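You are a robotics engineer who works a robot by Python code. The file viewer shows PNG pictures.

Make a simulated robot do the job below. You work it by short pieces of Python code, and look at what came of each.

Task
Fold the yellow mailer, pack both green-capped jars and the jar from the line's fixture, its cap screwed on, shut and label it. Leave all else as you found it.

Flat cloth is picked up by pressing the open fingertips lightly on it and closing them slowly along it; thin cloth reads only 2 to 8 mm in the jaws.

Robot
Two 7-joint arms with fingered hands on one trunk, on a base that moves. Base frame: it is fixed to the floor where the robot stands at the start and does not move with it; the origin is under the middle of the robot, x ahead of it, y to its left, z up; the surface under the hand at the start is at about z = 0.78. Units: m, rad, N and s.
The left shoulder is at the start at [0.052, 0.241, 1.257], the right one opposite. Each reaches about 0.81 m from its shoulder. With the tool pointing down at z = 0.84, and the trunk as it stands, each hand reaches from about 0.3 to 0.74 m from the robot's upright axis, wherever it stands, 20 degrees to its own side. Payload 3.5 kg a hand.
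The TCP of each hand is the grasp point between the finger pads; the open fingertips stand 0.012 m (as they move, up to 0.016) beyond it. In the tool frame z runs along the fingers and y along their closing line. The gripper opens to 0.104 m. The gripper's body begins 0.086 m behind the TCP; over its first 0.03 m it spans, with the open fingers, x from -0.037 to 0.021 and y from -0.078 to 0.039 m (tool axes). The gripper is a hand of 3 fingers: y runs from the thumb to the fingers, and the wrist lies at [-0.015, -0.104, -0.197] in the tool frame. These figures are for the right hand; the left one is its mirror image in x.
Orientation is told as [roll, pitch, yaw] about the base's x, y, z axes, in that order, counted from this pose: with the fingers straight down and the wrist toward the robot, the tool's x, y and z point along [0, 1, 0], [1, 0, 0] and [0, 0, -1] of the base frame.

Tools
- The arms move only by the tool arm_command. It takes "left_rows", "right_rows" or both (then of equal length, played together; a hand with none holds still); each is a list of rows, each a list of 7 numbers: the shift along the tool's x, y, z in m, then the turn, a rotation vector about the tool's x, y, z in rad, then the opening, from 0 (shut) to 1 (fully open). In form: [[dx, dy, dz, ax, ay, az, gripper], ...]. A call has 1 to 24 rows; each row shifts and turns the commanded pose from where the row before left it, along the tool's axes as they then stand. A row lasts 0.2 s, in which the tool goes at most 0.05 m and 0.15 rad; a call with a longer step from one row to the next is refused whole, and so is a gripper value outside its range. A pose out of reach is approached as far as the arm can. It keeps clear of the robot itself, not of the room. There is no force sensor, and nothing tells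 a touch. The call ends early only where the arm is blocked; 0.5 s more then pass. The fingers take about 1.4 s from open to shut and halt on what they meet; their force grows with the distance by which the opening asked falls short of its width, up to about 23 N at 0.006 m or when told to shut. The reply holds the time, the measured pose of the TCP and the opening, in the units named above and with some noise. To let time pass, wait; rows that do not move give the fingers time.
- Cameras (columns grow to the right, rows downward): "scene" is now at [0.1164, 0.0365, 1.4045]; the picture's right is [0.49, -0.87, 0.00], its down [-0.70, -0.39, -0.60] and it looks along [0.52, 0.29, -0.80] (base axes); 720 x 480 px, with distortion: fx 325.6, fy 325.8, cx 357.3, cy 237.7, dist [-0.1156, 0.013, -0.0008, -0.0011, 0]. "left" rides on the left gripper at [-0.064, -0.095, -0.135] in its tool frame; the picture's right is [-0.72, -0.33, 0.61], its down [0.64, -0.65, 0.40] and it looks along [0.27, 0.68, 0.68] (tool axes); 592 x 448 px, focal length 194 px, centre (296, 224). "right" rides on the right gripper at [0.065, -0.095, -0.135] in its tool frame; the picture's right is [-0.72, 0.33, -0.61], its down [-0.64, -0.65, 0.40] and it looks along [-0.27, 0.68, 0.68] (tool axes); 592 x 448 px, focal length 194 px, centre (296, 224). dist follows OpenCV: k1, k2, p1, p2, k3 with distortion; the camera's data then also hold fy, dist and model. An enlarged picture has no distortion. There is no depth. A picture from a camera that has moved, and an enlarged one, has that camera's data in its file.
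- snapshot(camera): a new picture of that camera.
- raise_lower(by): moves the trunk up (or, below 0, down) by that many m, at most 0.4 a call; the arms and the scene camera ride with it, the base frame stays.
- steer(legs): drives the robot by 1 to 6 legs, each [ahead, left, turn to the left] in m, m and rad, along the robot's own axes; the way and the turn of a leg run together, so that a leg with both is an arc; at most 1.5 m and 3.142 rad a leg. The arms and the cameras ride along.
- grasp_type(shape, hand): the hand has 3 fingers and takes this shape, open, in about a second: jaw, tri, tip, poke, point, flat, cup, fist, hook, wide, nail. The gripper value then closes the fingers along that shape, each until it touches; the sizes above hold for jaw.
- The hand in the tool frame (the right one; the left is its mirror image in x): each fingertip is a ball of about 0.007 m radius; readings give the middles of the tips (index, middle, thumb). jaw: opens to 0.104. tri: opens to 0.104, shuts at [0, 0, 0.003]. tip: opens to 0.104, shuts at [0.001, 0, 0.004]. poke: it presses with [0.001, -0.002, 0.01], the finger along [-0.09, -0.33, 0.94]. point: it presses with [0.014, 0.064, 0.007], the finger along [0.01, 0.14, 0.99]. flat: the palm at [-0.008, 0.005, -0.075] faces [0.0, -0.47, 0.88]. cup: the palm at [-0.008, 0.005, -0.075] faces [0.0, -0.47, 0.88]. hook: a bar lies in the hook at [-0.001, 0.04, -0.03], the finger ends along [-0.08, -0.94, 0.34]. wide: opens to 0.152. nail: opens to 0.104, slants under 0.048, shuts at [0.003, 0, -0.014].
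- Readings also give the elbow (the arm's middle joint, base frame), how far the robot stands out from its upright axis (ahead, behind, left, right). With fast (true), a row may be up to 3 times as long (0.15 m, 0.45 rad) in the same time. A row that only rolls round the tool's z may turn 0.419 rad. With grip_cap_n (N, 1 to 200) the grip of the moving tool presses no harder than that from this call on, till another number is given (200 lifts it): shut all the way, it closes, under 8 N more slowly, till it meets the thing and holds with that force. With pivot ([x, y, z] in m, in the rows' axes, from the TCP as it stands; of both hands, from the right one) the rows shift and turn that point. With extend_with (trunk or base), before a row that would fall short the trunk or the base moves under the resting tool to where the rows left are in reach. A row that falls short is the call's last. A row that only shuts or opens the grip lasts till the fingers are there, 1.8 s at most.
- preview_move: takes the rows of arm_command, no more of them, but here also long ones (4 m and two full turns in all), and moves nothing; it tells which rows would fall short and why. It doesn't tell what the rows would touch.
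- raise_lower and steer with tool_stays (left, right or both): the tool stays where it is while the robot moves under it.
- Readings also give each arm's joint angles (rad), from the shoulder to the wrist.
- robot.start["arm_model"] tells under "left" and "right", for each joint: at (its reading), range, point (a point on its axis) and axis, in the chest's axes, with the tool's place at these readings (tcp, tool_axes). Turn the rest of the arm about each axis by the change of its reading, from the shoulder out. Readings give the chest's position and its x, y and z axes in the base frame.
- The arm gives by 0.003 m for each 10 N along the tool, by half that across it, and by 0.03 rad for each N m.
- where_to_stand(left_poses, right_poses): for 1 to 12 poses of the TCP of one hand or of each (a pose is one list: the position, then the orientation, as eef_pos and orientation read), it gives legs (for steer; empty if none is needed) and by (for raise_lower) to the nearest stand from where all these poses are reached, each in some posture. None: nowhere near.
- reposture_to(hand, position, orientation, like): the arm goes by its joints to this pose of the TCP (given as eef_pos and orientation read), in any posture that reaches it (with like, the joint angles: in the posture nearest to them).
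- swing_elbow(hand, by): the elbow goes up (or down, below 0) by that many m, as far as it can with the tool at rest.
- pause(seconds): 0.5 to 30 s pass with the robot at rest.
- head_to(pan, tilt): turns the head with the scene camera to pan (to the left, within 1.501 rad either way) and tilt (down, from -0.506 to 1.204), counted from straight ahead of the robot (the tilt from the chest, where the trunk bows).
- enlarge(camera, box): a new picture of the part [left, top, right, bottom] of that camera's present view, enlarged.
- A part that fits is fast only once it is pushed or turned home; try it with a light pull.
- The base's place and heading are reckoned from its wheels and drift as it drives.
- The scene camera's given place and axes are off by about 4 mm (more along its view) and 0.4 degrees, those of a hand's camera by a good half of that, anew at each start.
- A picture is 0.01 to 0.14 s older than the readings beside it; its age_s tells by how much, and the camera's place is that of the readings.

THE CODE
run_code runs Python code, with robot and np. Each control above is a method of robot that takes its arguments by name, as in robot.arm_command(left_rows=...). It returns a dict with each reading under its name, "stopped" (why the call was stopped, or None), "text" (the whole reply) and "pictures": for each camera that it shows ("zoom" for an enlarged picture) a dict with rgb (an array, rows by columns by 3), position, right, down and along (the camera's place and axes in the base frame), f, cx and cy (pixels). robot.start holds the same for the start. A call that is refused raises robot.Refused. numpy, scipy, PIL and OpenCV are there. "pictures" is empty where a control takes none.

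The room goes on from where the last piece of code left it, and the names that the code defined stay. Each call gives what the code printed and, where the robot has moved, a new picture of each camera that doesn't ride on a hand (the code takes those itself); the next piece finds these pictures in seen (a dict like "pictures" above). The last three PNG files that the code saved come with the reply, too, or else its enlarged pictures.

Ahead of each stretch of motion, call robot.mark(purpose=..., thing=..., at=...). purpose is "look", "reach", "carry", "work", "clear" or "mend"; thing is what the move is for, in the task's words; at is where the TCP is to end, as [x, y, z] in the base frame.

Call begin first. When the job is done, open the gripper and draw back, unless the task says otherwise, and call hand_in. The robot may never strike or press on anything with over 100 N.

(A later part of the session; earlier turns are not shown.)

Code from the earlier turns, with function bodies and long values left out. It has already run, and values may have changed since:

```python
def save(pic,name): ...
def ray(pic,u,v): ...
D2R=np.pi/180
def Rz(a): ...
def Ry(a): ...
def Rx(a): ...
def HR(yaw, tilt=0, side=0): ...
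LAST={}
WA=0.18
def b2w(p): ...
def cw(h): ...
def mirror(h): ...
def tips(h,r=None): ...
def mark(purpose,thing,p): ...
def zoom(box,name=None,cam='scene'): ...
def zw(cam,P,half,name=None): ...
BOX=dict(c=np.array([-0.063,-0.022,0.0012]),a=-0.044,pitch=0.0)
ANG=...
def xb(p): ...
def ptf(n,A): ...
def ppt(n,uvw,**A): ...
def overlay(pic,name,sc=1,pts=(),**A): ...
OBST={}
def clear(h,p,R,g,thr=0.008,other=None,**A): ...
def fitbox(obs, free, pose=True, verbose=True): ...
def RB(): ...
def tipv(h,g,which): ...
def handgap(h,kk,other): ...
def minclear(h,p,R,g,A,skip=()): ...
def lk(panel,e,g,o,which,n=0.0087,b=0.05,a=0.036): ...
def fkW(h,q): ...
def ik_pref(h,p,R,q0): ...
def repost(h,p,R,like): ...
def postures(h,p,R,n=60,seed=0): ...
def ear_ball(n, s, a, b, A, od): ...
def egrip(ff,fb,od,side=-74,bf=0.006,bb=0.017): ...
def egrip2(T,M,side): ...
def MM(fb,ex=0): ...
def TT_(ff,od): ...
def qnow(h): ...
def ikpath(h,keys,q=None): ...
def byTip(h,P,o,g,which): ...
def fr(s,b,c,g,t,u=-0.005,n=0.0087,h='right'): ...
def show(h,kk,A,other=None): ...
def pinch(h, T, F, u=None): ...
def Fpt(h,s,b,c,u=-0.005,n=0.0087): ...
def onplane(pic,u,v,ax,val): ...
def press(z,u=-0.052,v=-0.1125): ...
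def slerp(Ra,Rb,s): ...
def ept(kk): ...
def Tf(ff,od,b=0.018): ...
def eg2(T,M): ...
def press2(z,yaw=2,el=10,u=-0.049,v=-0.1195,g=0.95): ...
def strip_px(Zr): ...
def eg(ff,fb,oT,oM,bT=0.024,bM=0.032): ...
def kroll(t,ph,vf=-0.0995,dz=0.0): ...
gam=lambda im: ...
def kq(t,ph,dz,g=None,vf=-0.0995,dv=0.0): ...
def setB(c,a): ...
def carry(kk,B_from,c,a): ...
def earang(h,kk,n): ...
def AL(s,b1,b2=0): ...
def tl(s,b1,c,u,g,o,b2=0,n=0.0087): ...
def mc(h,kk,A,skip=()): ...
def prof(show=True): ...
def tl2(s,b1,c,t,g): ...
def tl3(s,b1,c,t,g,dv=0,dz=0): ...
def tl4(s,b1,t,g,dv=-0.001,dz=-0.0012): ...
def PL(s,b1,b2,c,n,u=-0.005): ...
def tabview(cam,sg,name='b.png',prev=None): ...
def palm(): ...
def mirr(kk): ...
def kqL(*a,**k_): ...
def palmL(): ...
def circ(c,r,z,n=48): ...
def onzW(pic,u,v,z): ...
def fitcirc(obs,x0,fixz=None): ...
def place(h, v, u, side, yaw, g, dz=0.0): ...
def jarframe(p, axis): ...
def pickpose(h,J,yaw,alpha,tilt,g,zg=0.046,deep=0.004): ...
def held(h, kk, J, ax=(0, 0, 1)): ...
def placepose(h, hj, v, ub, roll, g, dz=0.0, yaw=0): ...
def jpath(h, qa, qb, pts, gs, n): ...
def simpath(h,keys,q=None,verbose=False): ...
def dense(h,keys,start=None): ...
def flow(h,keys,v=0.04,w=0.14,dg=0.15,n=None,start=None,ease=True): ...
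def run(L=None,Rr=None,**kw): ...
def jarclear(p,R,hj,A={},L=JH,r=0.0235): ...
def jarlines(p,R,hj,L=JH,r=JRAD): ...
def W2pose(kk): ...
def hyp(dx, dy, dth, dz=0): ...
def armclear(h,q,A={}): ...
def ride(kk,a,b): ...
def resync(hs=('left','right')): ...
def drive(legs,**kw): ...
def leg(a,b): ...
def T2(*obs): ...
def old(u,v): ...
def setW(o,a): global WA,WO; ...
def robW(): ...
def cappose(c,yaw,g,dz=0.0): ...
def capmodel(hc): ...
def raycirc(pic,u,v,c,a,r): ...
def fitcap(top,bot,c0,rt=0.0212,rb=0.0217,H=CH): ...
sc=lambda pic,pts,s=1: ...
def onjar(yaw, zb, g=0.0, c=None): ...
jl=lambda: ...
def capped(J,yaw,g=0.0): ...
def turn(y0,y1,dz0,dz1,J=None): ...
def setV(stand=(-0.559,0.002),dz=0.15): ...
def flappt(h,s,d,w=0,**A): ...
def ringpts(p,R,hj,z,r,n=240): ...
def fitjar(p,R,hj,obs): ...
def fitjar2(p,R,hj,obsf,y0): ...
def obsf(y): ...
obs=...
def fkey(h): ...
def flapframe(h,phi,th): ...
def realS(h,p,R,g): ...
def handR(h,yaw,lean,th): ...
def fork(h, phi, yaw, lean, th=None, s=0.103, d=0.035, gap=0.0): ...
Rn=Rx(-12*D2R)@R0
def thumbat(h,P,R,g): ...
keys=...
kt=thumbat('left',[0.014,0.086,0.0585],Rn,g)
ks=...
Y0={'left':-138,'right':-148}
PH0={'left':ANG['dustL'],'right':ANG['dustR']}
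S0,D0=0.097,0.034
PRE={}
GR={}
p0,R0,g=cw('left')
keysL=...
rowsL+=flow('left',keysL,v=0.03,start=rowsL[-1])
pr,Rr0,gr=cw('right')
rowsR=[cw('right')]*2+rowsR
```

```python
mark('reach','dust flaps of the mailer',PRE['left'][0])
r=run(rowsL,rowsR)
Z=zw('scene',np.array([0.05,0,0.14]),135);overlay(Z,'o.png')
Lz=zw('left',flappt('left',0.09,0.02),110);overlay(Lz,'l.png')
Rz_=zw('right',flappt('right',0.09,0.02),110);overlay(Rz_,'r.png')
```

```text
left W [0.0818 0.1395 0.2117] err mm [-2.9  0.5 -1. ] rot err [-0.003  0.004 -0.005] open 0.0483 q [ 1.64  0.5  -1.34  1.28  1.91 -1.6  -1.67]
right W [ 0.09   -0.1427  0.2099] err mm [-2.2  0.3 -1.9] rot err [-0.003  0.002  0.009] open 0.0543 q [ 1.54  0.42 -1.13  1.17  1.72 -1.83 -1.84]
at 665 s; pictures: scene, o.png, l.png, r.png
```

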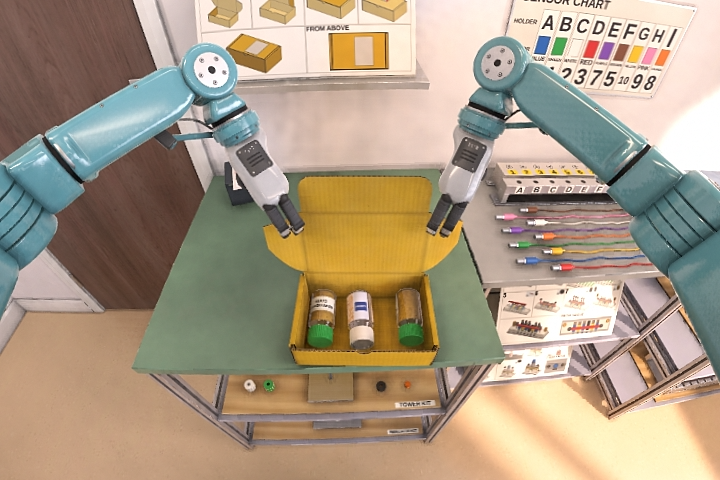

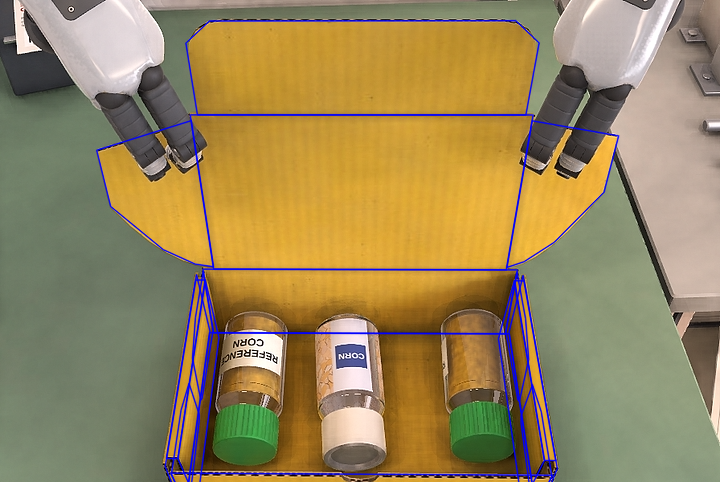

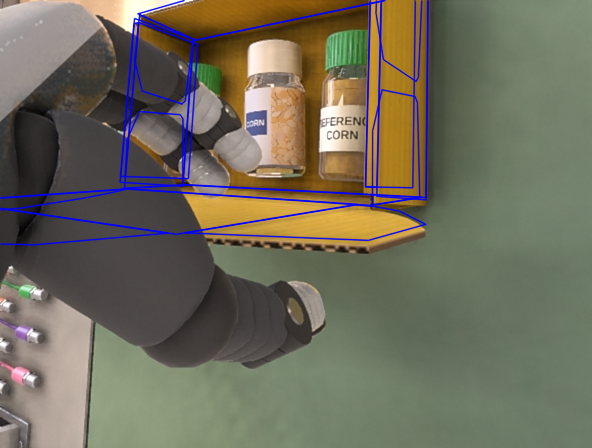

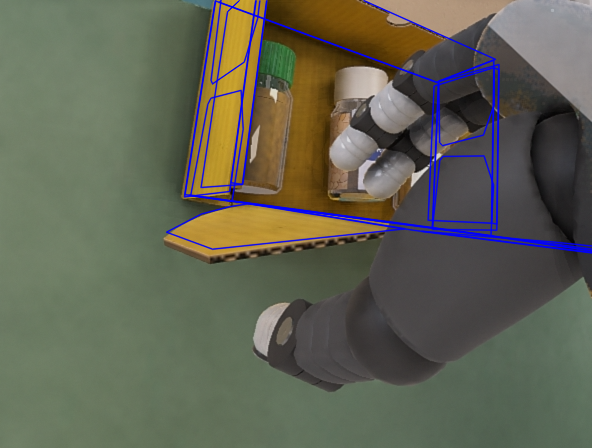

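```python
obs2=obs+[(Lz,371,251,'dustL',(0.256,0.171)),(Lz,426,233,'dustL',(0.207,0.171)),(Rz_,211,260,'dustR',(0.256,-0.171)),(Rz_,164,239,'dustR',(0.207,-0.171))]*2
fitbox(obs2,['front','back','lid','dustL','dustR'])
overlay(Lz,'l.png');overlay(Rz_,'r.png')
PH0={'left':ANG['dustL'],'right':ANG['dustR']}
BIAS={'left':np.array([0.0022,0,0.0008]),'right':np.array([0.0018,0,0.0015])}
def foldrows(h,ts,gap=-0.0003):
    out=[]
    for t in ts:
        phi=PH0[h]+(97-PH0[h])*t;yaw=Y0[h]+(-85-Y0[h])*t;k=fork(h,phi,yaw,16*(1-t),s=S0+0.003*t,d=D0-0.001*t,gap=gap)
        out.append((k[0]+BIAS[h]*(1-t),k[1],k[2]))
    return out
for h in('left','right'):
    rr_=foldrows(h,np.linspace(0,1,11))
    for t,k in zip(np.linspace(0,1,11),rr_):
        phi=PH0[h]+(97-PH0[h])*t;print(h,round(phi),np.round(k[0],3),round(k[2],3),[c for c in clear(h,*k,thr=0.008,**{fkey(h):phi}) if not c.startswith('dust')])
    simpath(h,rr_)
```

```text
c [-0.0034 -0.0017  0.0012] a -0.1 deg {'front': np.float64(85.9), 'back': np.float64(84.5), 'lid': np.float64(-0.6), 'dustL': np.float64(-1.3), 'dustR': np.float64(-15.0)} res mm [0.8 1.  0.9 1.2 1.8 0.9 0.6 0.6 2.3 1.8 2.1 1.8 0.9 0.7 0.8 0.9 0.9 0.7 0.8 0.9]
left -1 [0.084 0.139 0.172] 0.273 ['lid:middle3.0 4']
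left 9 [0.078 0.138 0.172] 0.215 ['lid:middle3.0 5']
left 18 [0.073 0.136 0.173] 0.167 ['lid:middle3.0 7']
left 28 [0.068 0.133 0.174] 0.132 ['lid:middle3.0 8']
left 38 [0.064 0.129 0.174] 0.109 []
left 48 [0.061 0.126 0.175] 0.09 []
left 58 [0.058 0.121 0.176] 0.074 []
left 68 [0.056 0.117 0.176] 0.06 []
left 77 [0.054 0.112 0.176] 0.048 []
left 87 [0.053 0.107 0.177] 0.036 []
left 97 [0.054 0.101 0.177] 0.033 []
margin 0.48 err 0.0000 maxstep 0.12 end [ 1.4   0.63 -1.18  1.6   1.68 -1.23 -0.62]
right -15 [ 0.091 -0.143  0.171] 0.321 ['lid:middle3.0 3']
right -4 [ 0.084 -0.143  0.172] 0.253 ['lid:middle3.0 5']
right 7 [ 0.078 -0.142  0.173] 0.196 ['lid:middle3.0 6']
right 19 [ 0.072 -0.139  0.174] 0.149 ['lid:middle3.0 8']
right 30 [ 0.067 -0.136  0.175] 0.12 []
right 41 [ 0.062 -0.132  0.175] 0.098 []
right 52 [ 0.059 -0.127  0.176] 0.079 []
right 63 [ 0.056 -0.122  0.176] 0.063 []
right 75 [ 0.054 -0.117  0.176] 0.049 []
right 86 [ 0.053 -0.111  0.177] 0.037 []
right 97 [ 0.053 -0.105  0.177] 0.033 []
margin 0.33 err 0.0000 maxstep 0.19 end [ 1.39  0.67 -1.18  1.61  1.7  -1.23 -0.64]
at 665 s; pictures: l.png, r.png
```

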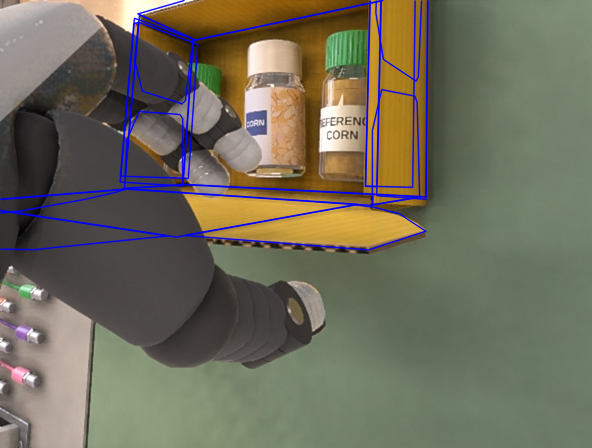

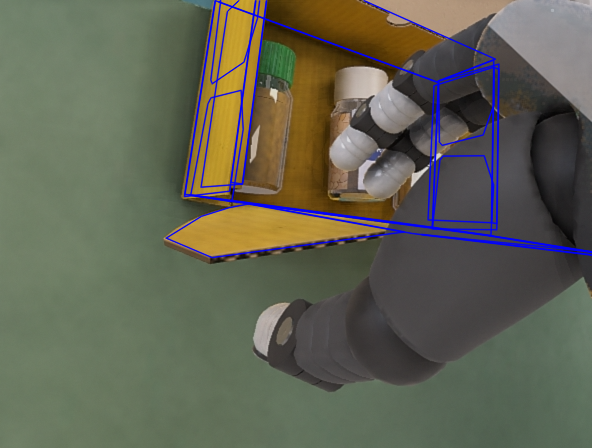

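```python
ts=np.linspace(0,1,11)
FR_={h:foldrows(h,ts) for h in('left','right')}
gq={'left':[0.273,0.215,0.167,0.133,0.10,0.10,0.067,0.067,0.034,0.034,0.0],'right':[0.321,0.253,0.196,0.149,0.116,0.083,0.083,0.05,0.05,0.0,0.0]}
for h in FR_: FR_[h]=[(k[0],k[1],g_) for k,g_ in zip(FR_[h],gq[h])]
down={}
for h in('left','right'):
    k=fork(h,PH0[h],Y0[h],16,s=S0,d=D0,gap=0.005);k=(k[0]+BIAS[h],k[1],k[2]);c=cw(h)
    down[h]=[(c[0]+(k[0]-c[0])*s_,k[1],k[2]) for s_ in(0.25,0.7,1.0)]+[(0.5*(k[0]+FR_[h][0][0]),k[1],0.5*(k[2]+FR_[h][0][2]))]
mark('work','dust flaps of the mailer',FR_['left'][-1][0])
r=run(down['left']+FR_['left'][:5],down['right']+FR_['right'][:5])
A={'dustL':38,'dustR':30}
Z=zw('scene',np.array([0.05,0,0.14]),135);overlay(Z,'o.png',**A)
Lz=zw('left',flappt('left',0.09,0.02),110);overlay(Lz,'l.png',**A)
Rz_=zw('right',flappt('right',0.09,0.02),110);overlay(Rz_,'r.png',**A)
```

```text
left W [0.0638 0.1306 0.1731] err mm [-0.1  1.1 -1.4] rot err [ 0.     0.003 -0.004] open 0.0159 q [ 1.52  0.61 -1.34  1.43  1.9  -1.36 -1.32]
right W [ 0.0651 -0.137   0.1718] err mm [-1.5 -0.9 -2.7] rot err [-0.002  0.002 -0.001] open 0.019 q [ 1.38  0.56 -1.07  1.38  1.75 -1.59 -1.41]
at 669 s; pictures: scene, o.png, l.png, r.png
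```

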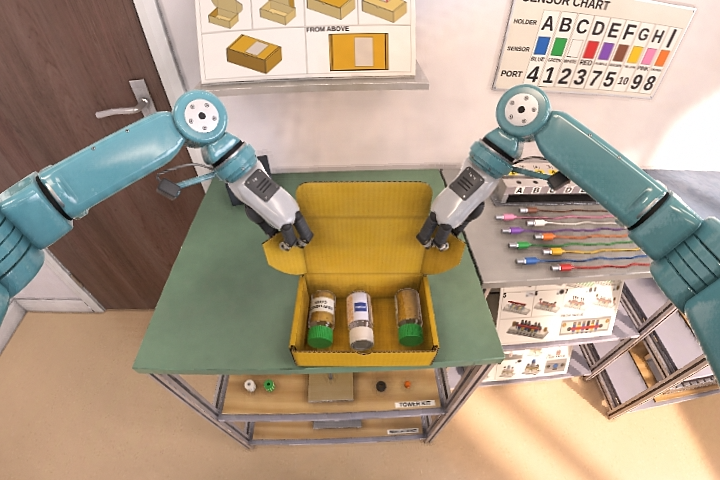

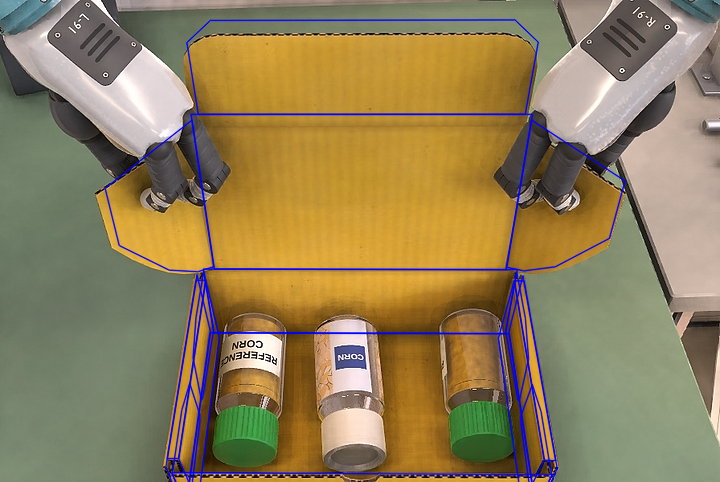

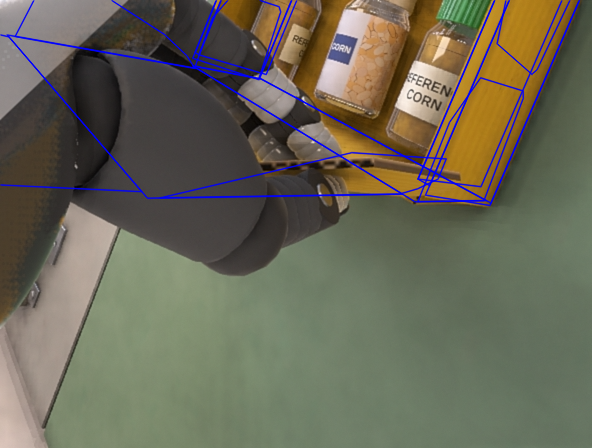

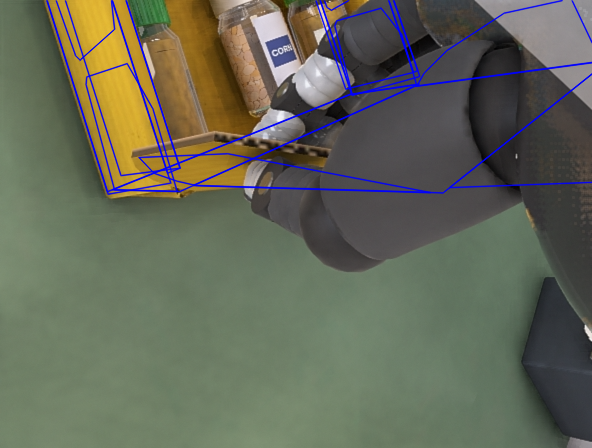

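```python
mark('work','dust flaps of the mailer',FR_['left'][-1][0])
r=run(FR_['left'][5:],FR_['right'][5:])
A={'dustL':97,'dustR':97}
Z=zw('scene',np.array([0.05,0,0.14]),135);overlay(Z,'o.png',**A)
Lz=zw('left',flappt('left',0.06,0.02,**A),110);overlay(Lz,'l.png',**A)
Rz_=zw('right',flappt('right',0.06,0.02,**A),110);overlay(Rz_,'r.png',**A)
print(LAST['left_fingertips'],LAST['right_fingertips'])
```

```text
left W [0.0528 0.104  0.1754] err mm [-0.7  2.6 -1.4] rot err [ 0.003  0.002 -0.001] open 0.0044 q [ 1.53  0.67 -1.39  1.6   1.8  -1.11 -0.65]
right W [ 0.0515 -0.1069  0.1765] err mm [-1.6 -1.9 -0.3] rot err [ 0.002  0.003 -0.004] open 0.0062 q [ 1.31  0.65 -1.06  1.61  1.63 -1.3  -0.64]
[[-0.007, 0.0005, 0.0026], [0.0105, 0.0055, 0.0024], [-0.0012, -0.0101, 0.0021]] [[0.0081, 0.006, 0.0017], [-0.0105, 0.008, 0.0023], [0.0008, -0.0061, 0.0008]]
at 671 s; pictures: scene, o.png, l.png, r.png
```

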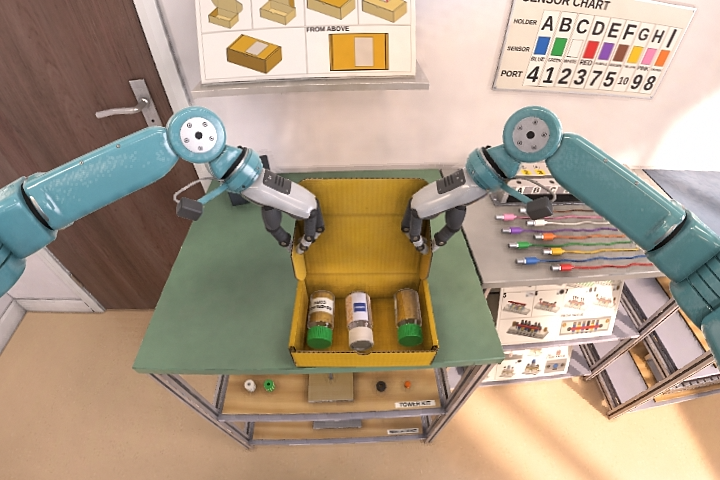

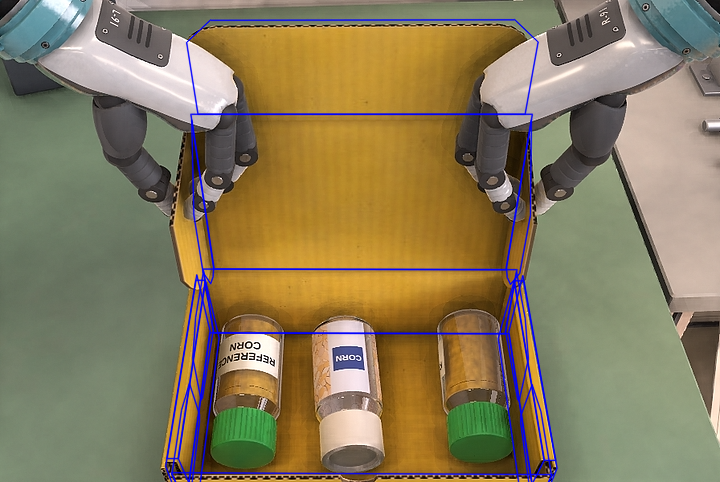

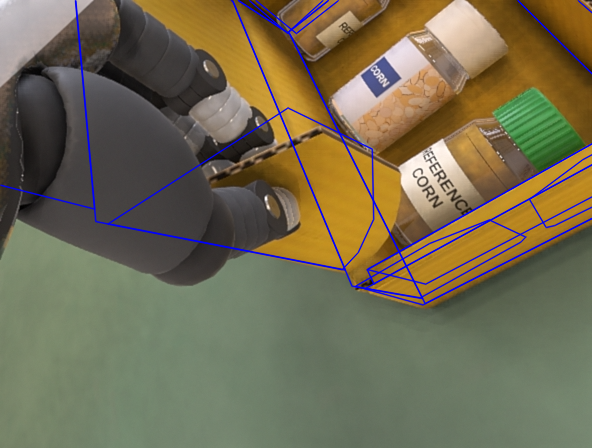

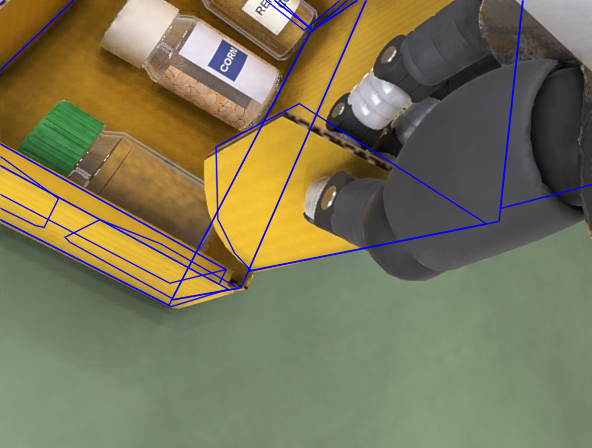

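```python
ANG.update(dustL=88,dustR=92)
obs3=[(Z,172,222,'dustL',(0.256,0.171)),(Z,184,282,'dustL',(0.207,0.171)),(Z,537,218,'dustR',(0.256,-0.171)),(Z,527,281,'dustR',(0.207,-0.171)),
(Lz,320,128,'dustL',(0.256,0.171)),(Lz,399,168,'dustL',(0.207,0.171)),(Rz_,286,113,'dustR',(0.256,-0.171)),(Rz_,207,160,'dustR',(0.207,-0.171)),
(Z,212,24,'tuck',(0.352,0.087)),(Z,512,25,'tuck',(0.352,-0.087)),(Z,211,272,'lid',(0.1445,0.107)),(Z,506,270,'lid',(0.1445,-0.107)),(Z,166,476,'front',(-0.144,0.115)),(Z,552,477,'front',(-0.144,-0.115))]
fitbox(obs3,['back','lid','dustL','dustR'])
overlay(Z,'o.png');overlay(Lz,'l.png');overlay(Rz_,'r.png')
for h in('left','right'):
    o,es,ed,en=flapframe(h,ANG[fkey(h)],ANG['lid']);T=tips(h)-o;print(h,'s',np.round(T@es,4),'d',np.round(T@ed,4),'n',np.round(T@en,4))
```

```text
c [-0.0053 -0.0009  0.0012] a 0.4 deg {'back': np.float64(84.3), 'lid': np.float64(0.5), 'dustL': np.float64(87.4), 'dustR': np.float64(91.9)} res mm [0.5 1.9 1.6 2.5 1.  0.7 1.  2.3 3.7 0.8 0.3 1.5 2.9 0.6]
left s [0.0961 0.0979 0.0971] d [0.0354 0.0176 0.031 ] n [ 0.0052  0.008  -0.006 ]
right s [0.0978 0.0989 0.0992] d [0.0395 0.0208 0.0331] n [ 0.006   0.0067 -0.0066]
at 671 s; pictures: o.png, l.png, r.png
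```

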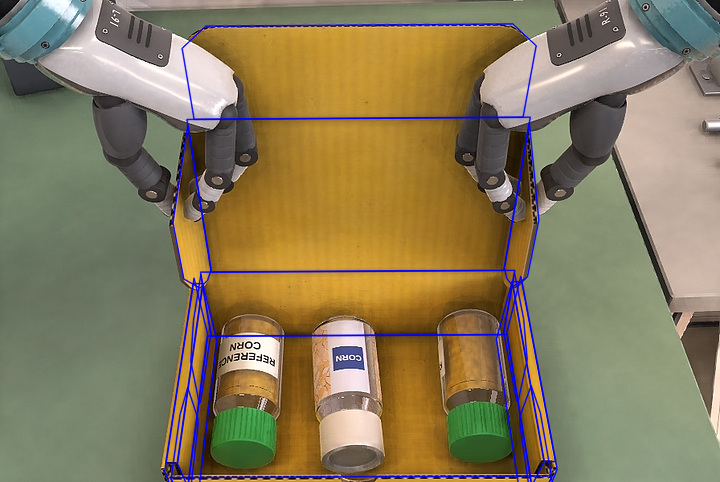

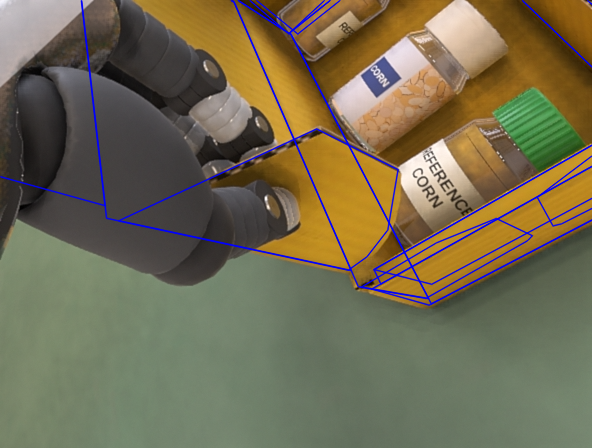

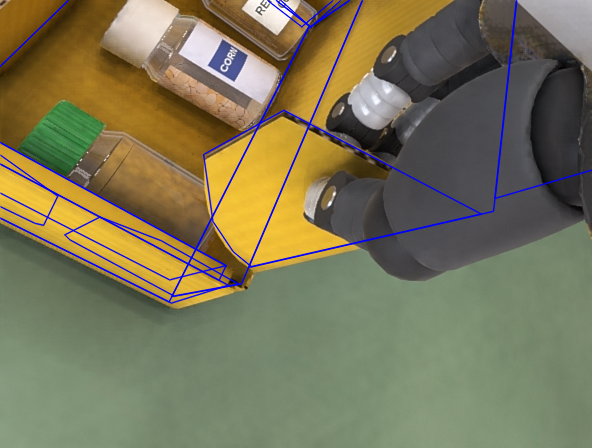

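```python
def attach(h,n,kk=None):
    kk=cw(h) if kk is None else kk;R,t=ptf(n,ANG);return (R.T@(kk[0]-t),R.T@kk[1],kk[2])
def carried(n,rel,**A):
    R,t=ptf(n,{**ANG,**A});return (R@rel[0]+t,R@rel[1],rel[2])
REL={h:attach(h,fkey(h)) for h in('left','right')};A0=dict(ANG)
def lidrows(h,ths,phis): return [carried(fkey(h),REL[h],**{fkey(h):ph,'lid':th}) for th,ph in zip(ths,phis)]
ths=[2,6,12,18,24,30,36,41]
rl=lidrows('left',ths,[92,97,98,98,98,98,97,96]);rr_=lidrows('right',ths,[94,97,97,97,97,97,96,96])
for th,a,b in zip(ths,rl,rr_): print(th,np.round(a[0],3),np.round(b[0],3),[c for c in clear('left',*a,thr=0.008,other=b,lid=th,dustL=97) if not c.startswith('dust')])
simpath('left',rl);simpath('right',rr_)
mark('work','lid of the mailer',rl[-1][0])
r=run(rl,rr_)
A={'dustL':96,'dustR':96,'lid':41}
Z=zw('scene',np.array([0.0,0,0.12]),135);overlay(Z,'o.png',**A)
Lz=zw('left',flappt('left',0.04,0.02,**A),100);overlay(Lz,'l.png',**A)
Rz_=zw('right',flappt('right',0.04,0.02,**A),100);overlay(Rz_,'r.png',**A)
print(LAST['left_fingertips'],LAST['right_fingertips'])
```

```text
2 [0.051 0.099 0.176] [ 0.051 -0.104  0.176] ['lid:middle1.0 4', 'tuck:palm0.0 2']
6 [0.045 0.097 0.175] [ 0.044 -0.102  0.174] ['lid:middle1.0 0', 'tuck:palm0.0 -0']
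12 [0.035 0.096 0.171] [ 0.033 -0.103  0.171] ['lid:middle1.0 -1', 'tuck:middle1.0 -1']
18 [0.025 0.096 0.167] [ 0.023 -0.103  0.166] ['lid:middle1.0 -1', 'tuck:middle1.0 -1']
24 [0.015 0.096 0.161] [ 0.014 -0.103  0.16 ] ['lid:middle1.0 -1', 'tuck:middle1.0 -1']
30 [0.007 0.096 0.155] [ 0.005 -0.103  0.153] ['lid:middle1.0 -1', 'tuck:middle1.0 -1']
36 [-0.002  0.096  0.147] [-0.003 -0.103  0.146] ['lid:middle1.0 0', 'tuck:palm0.0 -0']
41 [-0.008  0.097  0.14 ] [-0.008 -0.103  0.139] ['lid:middle1.0 1', 'tuck:palm0.0 0']
margin 0.13 err 0.0000 maxstep 0.21 end [ 0.99  0.9  -1.26  2.38  0.36 -0.91  0.02]
margin 0.14 err 0.0000 maxstep 0.19 end [ 0.9   0.96 -1.14  2.38  0.51 -0.84 -0.19]
left W [-0.0093  0.0993  0.1403] err mm [-1.5  2.6 -0.1] rot err [-0.002  0.003  0.002] open 0.0028 q [ 1.22  0.94 -1.51  2.39  0.3  -0.85  0.2 ]
right W [-0.0108 -0.1037  0.1383] err mm [-2.3 -0.3 -0.3] rot err [0.001 0.01  0.003] open 0.0072 q [ 0.88  0.97 -1.11  2.38  0.53 -0.85 -0.2 ]
[[-0.0058, 0.0016, 0.0021], [0.0106, 0.0058, 0.002], [0.0007, -0.0097, 0.0019]] [[0.002, 0.0054, 0.0008], [-0.0105, 0.008, 0.0023], [-0.002, -0.0068, 0.0012]]
at 673 s; pictures: scene, o.png, l.png, r.png
```

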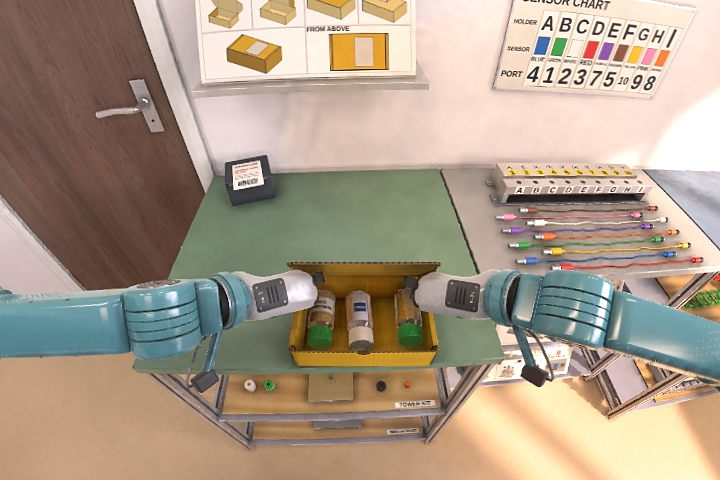

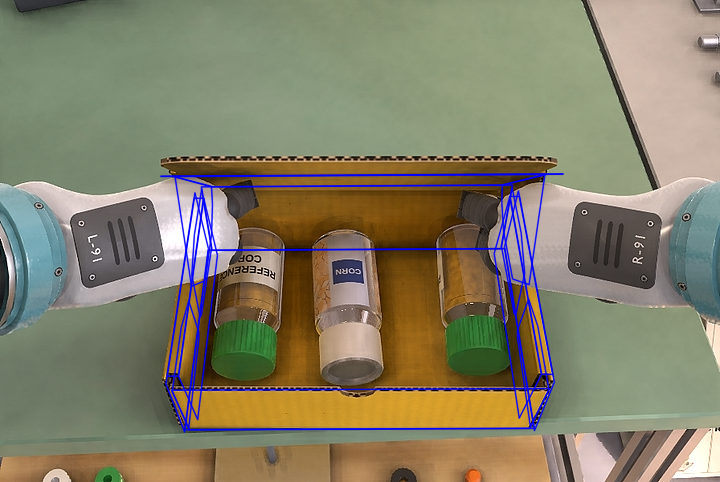

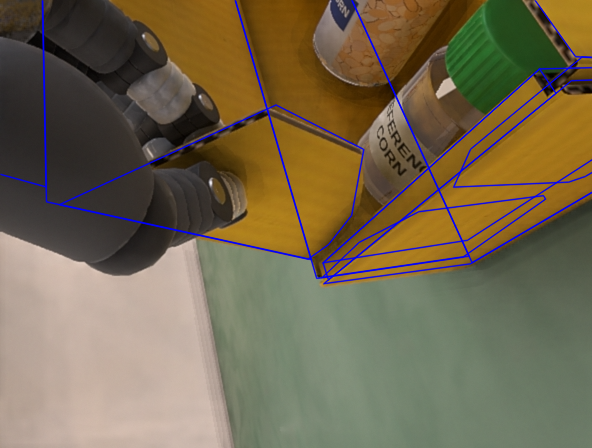

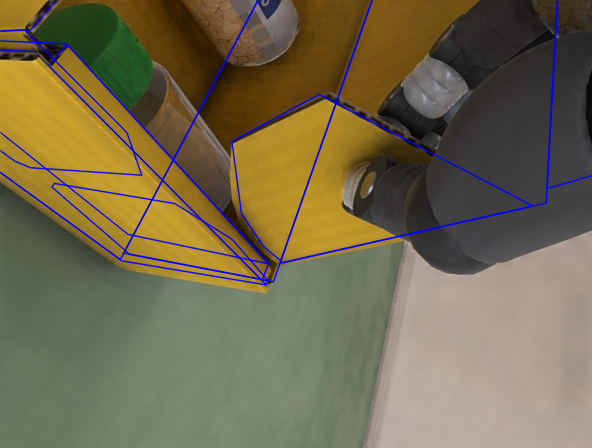

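```python
print(LAST['chest position'],robW())
c0=BOX['c'].copy()
ths=[43,47,51,55,59,62,65,67,68];sh=[0.004,0.014,0.026,0.038,0.050,0.060,0.066,0.069,0.070]
phl=[96,96,95,95,94,94,94,94,94];phr=[96,95,94,93,92,92,92,92,92]
rl=[(k[0]+[s_,0,0],k[1],k[2]) for k,s_ in zip(lidrows('left',ths,phl),sh)];rr_=[(k[0]+[s_,0,0],k[1],k[2]) for k,s_ in zip(lidrows('right',ths,phr),sh)]
simpath('left',rl,verbose=True);simpath('right',rr_)
for h,k,ph in(('left',lidrows('left',[68],[94])[0],94),('right',lidrows('right',[68],[92])[0],92)): print(clear(h,*k,thr=0.008,**{'lid':68,fkey(h):ph}))
o=run(rl,rr_,preview=True)
```

```text
[0.0683, 0.1192, 1.183] [-0.457   0.0087 -0.0001]
[-0.006  0.097  0.138] [ 1.13  0.92 -1.45  2.38  0.24 -0.86  0.16] 0.0000 0.13
[-0.     0.097  0.132] [ 1.02  0.92 -1.39  2.36  0.12 -0.84  0.13] 0.0000 0.15
[0.008 0.097 0.125] [ 0.94  0.91 -1.35  2.33  0.02 -0.8   0.09] 0.0000 0.18
[0.016 0.097 0.119] [ 0.85  0.89 -1.31  2.29 -0.09 -0.75  0.08] 0.0000 0.23
[0.025 0.098 0.112] [ 0.78  0.87 -1.27  2.24 -0.2  -0.69  0.06] 0.0000 0.28
[0.034 0.098 0.107] [ 0.72  0.85 -1.23  2.19 -0.29 -0.64  0.06] 0.0000 0.32
[0.038 0.098 0.102] [ 0.65  0.82 -1.18  2.15 -0.39 -0.59  0.07] 0.0000 0.36
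[0.04  0.097 0.098] [ 0.59  0.81 -1.14  2.13 -0.46 -0.56  0.07] 0.0000 0.39
[0.041 0.097 0.096] [ 0.56  0.79 -1.12  2.11 -0.49 -0.54  0.07] 0.0000 0.40
margin 0.13 err 0.0000 maxstep 0.12 end [ 0.56  0.79 -1.12  2.11 -0.49 -0.54  0.07]
margin 0.14 err 0.0000 maxstep 0.10 end [ 0.45  0.82 -0.94  2.12 -0.19 -0.43 -0.31]
['lid:middle1.0 2', 'tuck:palm0.0 1', 'dustL:thumb3.0 -9']
['lid:middle2.0 8', 'tuck:palm0.0 5', 'dustR:thumb3.0 -4']
9 rows; every row is in reach
at 673 s; pictures: scene
```

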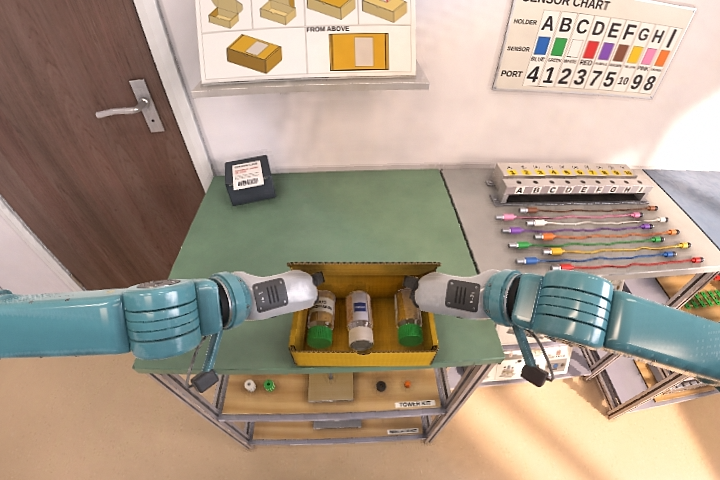

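```python
mark('work','lid of the mailer',rl[-1][0])
r=run(rl,rr_)
BOX['c']=c0+[0.07,0,0];ANG.update(lid=68,dustL=94,dustR=92)
Z=zw('scene',np.array([0.05,0,0.08]),130);overlay(Z,'o.png')
Lz=zw('left',flappt('left',0.06,0.02),110);overlay(Lz,'l.png')
Rz_=zw('right',flappt('right',0.06,0.02),110);overlay(Rz_,'r.png')
print(LAST['left_fingertips'],LAST['right_fingertips'])
```

```text
left W [0.0391 0.0994 0.0957] err mm [-1.6  1.9 -0.6] rot err [-0.005  0.006  0.   ] open 0.0026 q [ 0.82  0.86 -1.42  2.12 -0.65 -0.64  0.38]
right W [ 0.0385 -0.106   0.0933] err mm [-2.6 -0.4 -0.4] rot err [ 0.004  0.003 -0.002] open 0.007 q [ 0.48  0.85 -0.99  2.13 -0.25 -0.44 -0.22]
[[-0.0063, -0.0002, 0.0011], [0.0097, 0.0078, 0.0042], [0.0007, -0.0097, 0.0019]] [[0.0023, 0.0057, 0.001], [-0.0094, 0.0066, 0.0016], [-0.0002, -0.0062, 0.0018]]
at 675 s; pictures: scene, o.png, l.png, r.png
```

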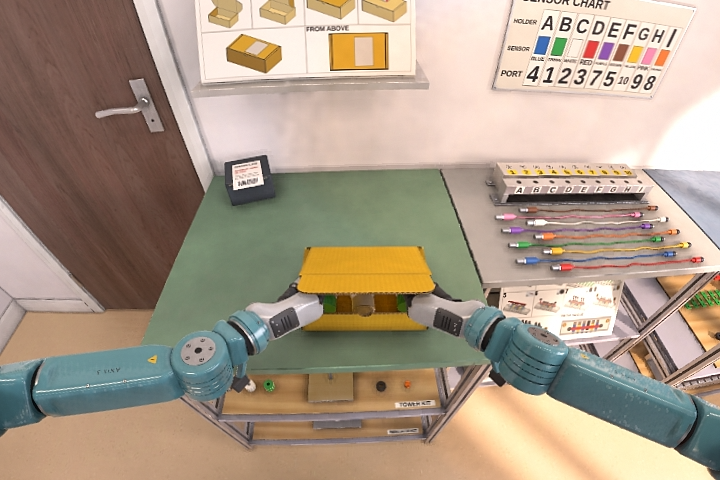

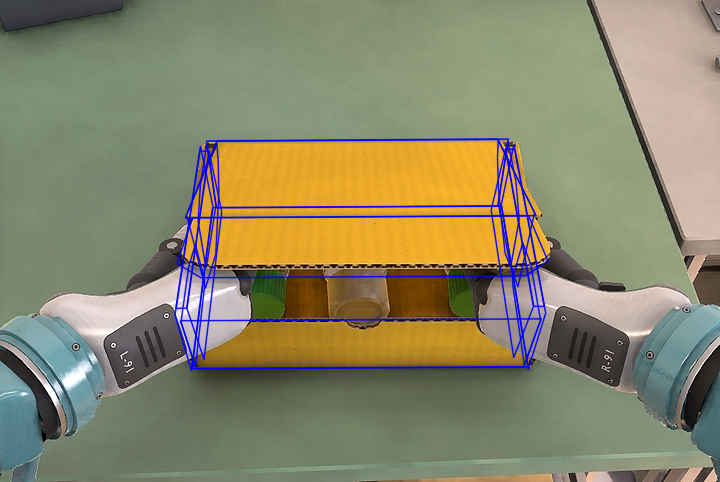

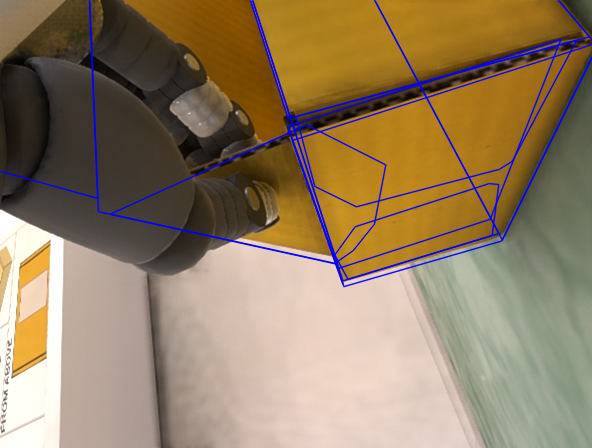

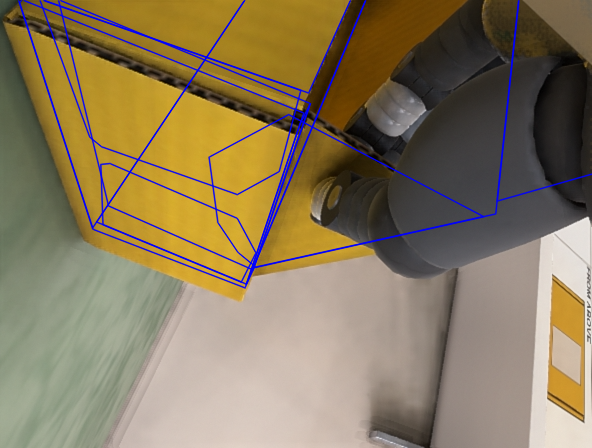

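```python
RBALL=0.009
def ballv(h,g): return tipv(h,g,'thumb')+[0,0.001,0.0045]
def pushR(h,tilt,roll=15):
    m=mirror(h);return RB()@Ry(-tilt*D2R)@Rx(m*roll*D2R)@HR(m*90)
def ballat(h,P,R,g): return (np.array(P)-R@ballv(h,g),R,g)
def tuckball(dc,v,gap=0.0,**A): return ppt('tuck',[0.2835+dc,v,-(0.00115+RBALL+gap)],**A)
BOX['c'][1]-=0.001
o,es,ed,en=flapframe('right',ANG['dustR'],ANG['lid']);p0,R0,_=cw('right')
GP=0.3;VT=-0.035;DC=0.050
Rp=pushR('right',8)
kc=ballat('right',tuckball(DC,VT,0.002),Rp,GP)
keys=[(p0+0.045*es,R0,0.22),(p0+0.058*es+[0,-0.045,0],R0,0.22),(p0+0.062*es+[0,-0.085,0.01],slerp(R0,Rp,0.15),0.22),(np.array([kc[0][0],-0.175,0.20]),slerp(R0,Rp,0.55),GP),(kc[0]+[0.004,-0.05,0.035],slerp(R0,Rp,0.9),GP),(kc[0]+[0.003,0,0.015],Rp,GP),kc]
rowsR=[(p0,R0,0.12),(p0,R0,0.22),(p0+0.004*es,R0,0.22)];rowsR+=flow('right',keys,v=0.025,start=rowsR[-1])
for k in rowsR: print(np.round(k[0],3),clear('right',*k,thr=0.008,other=cw('left')))
simpath('right',rowsR);o_=run(None,rowsR,preview=True)
```

```text
[ 0.041 -0.106  0.094] ['lid:middle2.0 7', 'tuck:palm0.0 5', 'dustR:thumb3.0 2']
[ 0.041 -0.106  0.094] ['lid:middle2.0 7', 'tuck:palm0.0 5', 'dustR:thumb3.0 7']
[ 0.038 -0.106  0.096] ['lid:middle2.0 7', 'tuck:palm0.0 5', 'dustR:thumb3.0 7']
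[ 0.027 -0.106  0.101] ['lid:middle2.0 7', 'tuck:palm0.0 5', 'dustR:thumb3.0 7']
[ 0.006 -0.106  0.112] ['lid:middle3.0 7', 'tuck:middle1.0 6']
[-0.003 -0.124  0.117] ['tuck:middle1.0 5']
[-0.009 -0.147  0.12 ] ['tuck:middle1.0 6']
[-0.012 -0.17   0.126] []
[-0.014 -0.191  0.134] []
[-0.016 -0.186  0.156] []
[-0.019 -0.18   0.177] []
[-0.021 -0.175  0.198] []
[-0.021 -0.153  0.204] []
[-0.02  -0.13   0.207] []
[-0.019 -0.106  0.211] []
[-0.018 -0.082  0.215] []
[-0.018 -0.059  0.214] []
[-0.018 -0.037  0.205] []
[-0.019 -0.018  0.194] []
[-0.022 -0.018  0.182] ['tuck:thumb3.0 7']
margin 0.11 err 0.0000 maxstep 0.55 end [ 1.18  0.69 -1.09  1.99  1.54 -0.97 -0.55]
20 rows; every row is in reach
at 675 s; pictures: scene
```

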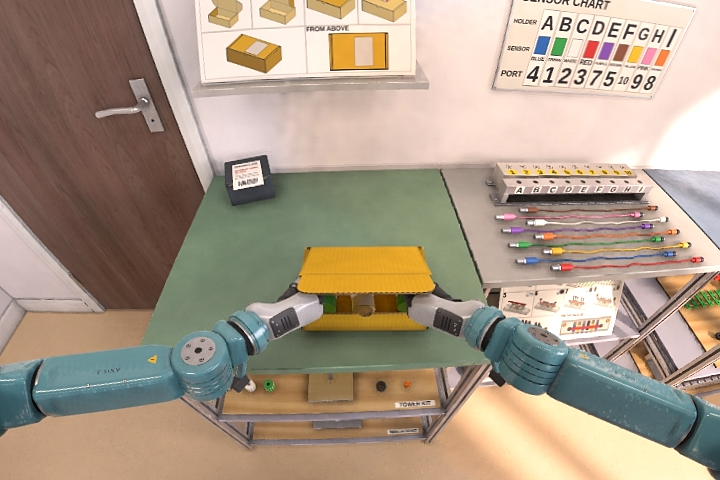

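```python
simpath('right',rowsR,verbose=True)
```

```text
[ 0.041 -0.106  0.094] [ 0.49  0.85 -0.99  2.13 -0.24 -0.44 -0.23] 0.0000 0.38
[ 0.041 -0.106  0.094] [ 0.49  0.84 -0.98  2.13 -0.23 -0.44 -0.24] 0.0000 0.38
[ 0.038 -0.106  0.096] [ 0.48  0.85 -0.98  2.15 -0.23 -0.45 -0.24] 0.0000 0.37
[ 0.027 -0.106  0.101] [ 0.45  0.86 -0.97  2.19 -0.24 -0.48 -0.25] 0.0000 0.32
[ 0.006 -0.106  0.112] [ 0.4   0.9  -0.95  2.29 -0.26 -0.53 -0.25] 0.0000 0.23
[-0.003 -0.124  0.117] [ 0.35  0.97 -0.9   2.33 -0.27 -0.49 -0.21] 0.0000 0.18
[-0.009 -0.147  0.12 ] [ 0.27  1.05 -0.83  2.35 -0.3  -0.43 -0.15] 0.0000 0.16
[-0.012 -0.17   0.126] [ 0.31  1.19 -0.82  2.37 -0.18 -0.37 -0.1 ] 0.0000 0.14
[-0.014 -0.191  0.134] [ 0.42  1.32 -0.87  2.37  0.02 -0.29 -0.09] 0.0000 0.14
[-0.016 -0.186  0.156] [ 0.8   1.38 -1.11  2.4   0.55 -0.31 -0.37] 0.0000 0.11
[-0.019 -0.18   0.177] [ 1.04  1.39 -1.2   2.39  1.1  -0.4  -0.68] 0.0000 0.12
[-0.021 -0.175  0.198] [ 1.15  1.36 -1.16  2.35  1.47 -0.54 -0.85] 0.0000 0.17
[-0.021 -0.153  0.204] [ 1.17  1.26 -1.12  2.31  1.51 -0.66 -0.78] 0.0000 0.20
[-0.02  -0.13   0.207] [ 1.2   1.15 -1.09  2.27  1.53 -0.75 -0.72] 0.0000 0.25
[-0.019 -0.106  0.211] [ 1.22  1.04 -1.08  2.21  1.56 -0.84 -0.66] 0.0000 0.30
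[-0.018 -0.082  0.215] [ 1.24  0.94 -1.07  2.15  1.59 -0.91 -0.61] 0.0000 0.37
[-0.018 -0.059  0.214] [ 1.25  0.84 -1.07  2.09  1.6  -0.95 -0.58] 0.0000 0.43
[-0.018 -0.037  0.205] [ 1.24  0.76 -1.08  2.04  1.58 -0.97 -0.55] 0.0000 0.48
[-0.019 -0.018  0.194] [ 1.22  0.69 -1.09  1.99  1.56 -0.98 -0.53] 0.0000 0.52
[-0.022 -0.018  0.182] [ 1.18  0.69 -1.09  1.99  1.54 -0.97 -0.55] 0.0000 0.52
margin 0.11 err 0.0000 maxstep 0.55 end [ 1.18  0.69 -1.09  1.99  1.54 -0.97 -0.55]
at 675 s; pictures: none, as the robot has not moved
```

```python
mark('reach','tuck flap of the mailer',kc[0])
r=run(None,rowsR[:-1])
Z=zw('scene',np.array([0.05,0,0.08]),130);overlay(Z,'o.png')
Rz_=zw('right',tuckball(DC,VT),130);overlay(Rz_,'r.png');save(Z,'z.png')
```

```text
right W [-0.0216 -0.016   0.1935] err mm [-2.4  1.9 -0.5] rot err [-0.004  0.006 -0.001] open 0.0283 q [ 1.4   0.74 -1.31  1.99  1.65 -0.83 -0.53]
at 680 s; pictures: scene, o.png, r.png, z.png
```

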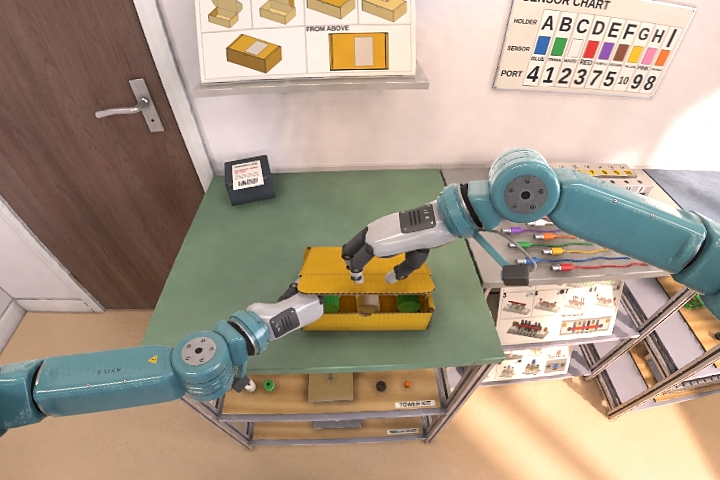

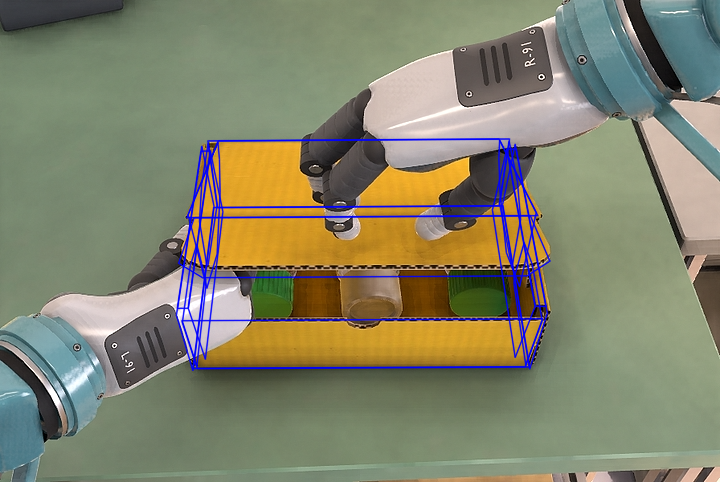

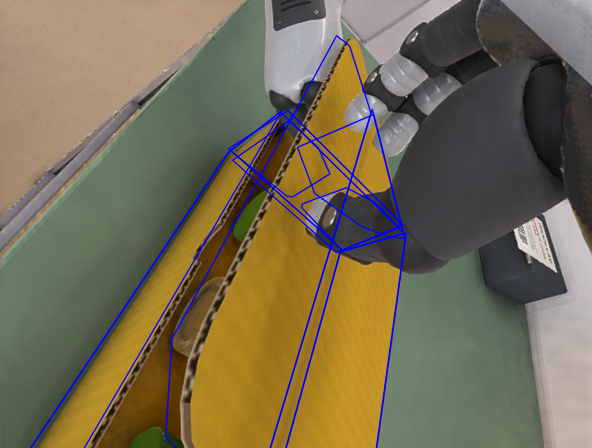

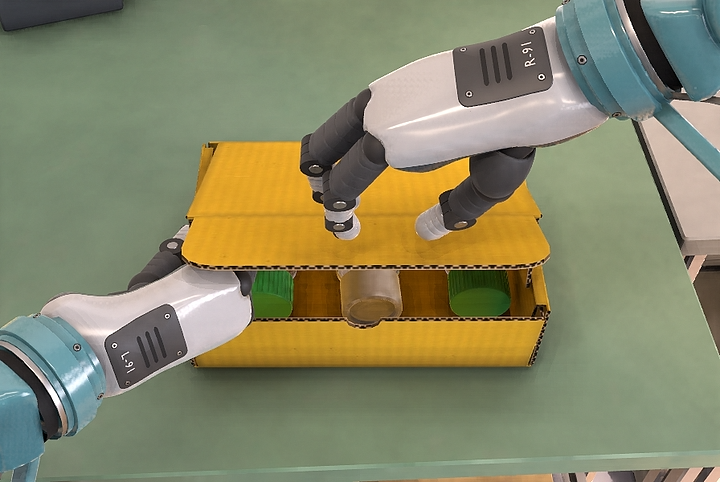

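```python
def edge(obs):
    # a line along the box's v: least-squares (u,z) from rays
    A=[];b=[]
    for pic,u,v in obs:
        o,d=ray(pic,u,v);o=xb(b2w(o));d=RB().T@(Rz(-WA)@d);n=np.array([d[2],-d[0]]);n/=np.linalg.norm(n);A.append(n);b.append(n@o[[0,2]])
    x=np.linalg.lstsq(np.array(A),np.array(b),rcond=None)[0];return np.round(x,4),np.round((np.array(A)@x-b)*1000,1)
print('tip',edge([(Z,360,268),(Z,250,268),(Rz_,192,385),(Rz_,230,275),(Rz_,320,88)]),'model',xb(ppt('tuck',[0.352,0,0]))[[0,2]])
print('front top',edge([(Z,300,319),(Z,450,318),(Rz_,92,445),(Rz_,180,285),(Rz_,250,170)]),'model',xb(ppt('front',[-0.144,0,0]))[[0,2]])
print('hinge',edge([(Z,260,141),(Rz_,378,445),(Rz_,400,285)]),'model',xb(ppt('lid',[0.1445,0,0]))[[0,2]])
print('front foot',edge([(Z,300,367),(Z,450,366),(Rz_,33,445),(Rz_,228,152)]))
print(xb(ppt('lid',[0.2835,0,0]))[[0,2]],BOX)
Zc=zoom([295,235,445,335],'z.png');Rc=zw('right',ppt('lid',[0.2835,-0.09,0]),120,'r.png')
```

```text
tip (array([-0.0959,  0.1595]), array([-0.5, -0.2,  3.2, -0.7, -1.8])) model [-0.1065  0.1658]
front top (array([-0.0752,  0.0714]), array([-0.1,  0. ,  0.8, -1.1,  0.3])) model [-0.0767  0.0723]
hinge (array([0.0717, 0.08  ]), array([ 0. , -0.1,  0.1])) model [0.0788 0.0726]
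front foot (array([-0.0732,  0.0049]), array([-0.1,  0.1,  0.3, -0.3]))
[-0.0443  0.1373] {'c': array([ 0.0647, -0.0019,  0.0012]), 'a': np.float64(0.007760313165411543), 'pitch': 0, 'roll': 0}
at 680 s; pictures: z.png, r.png
```

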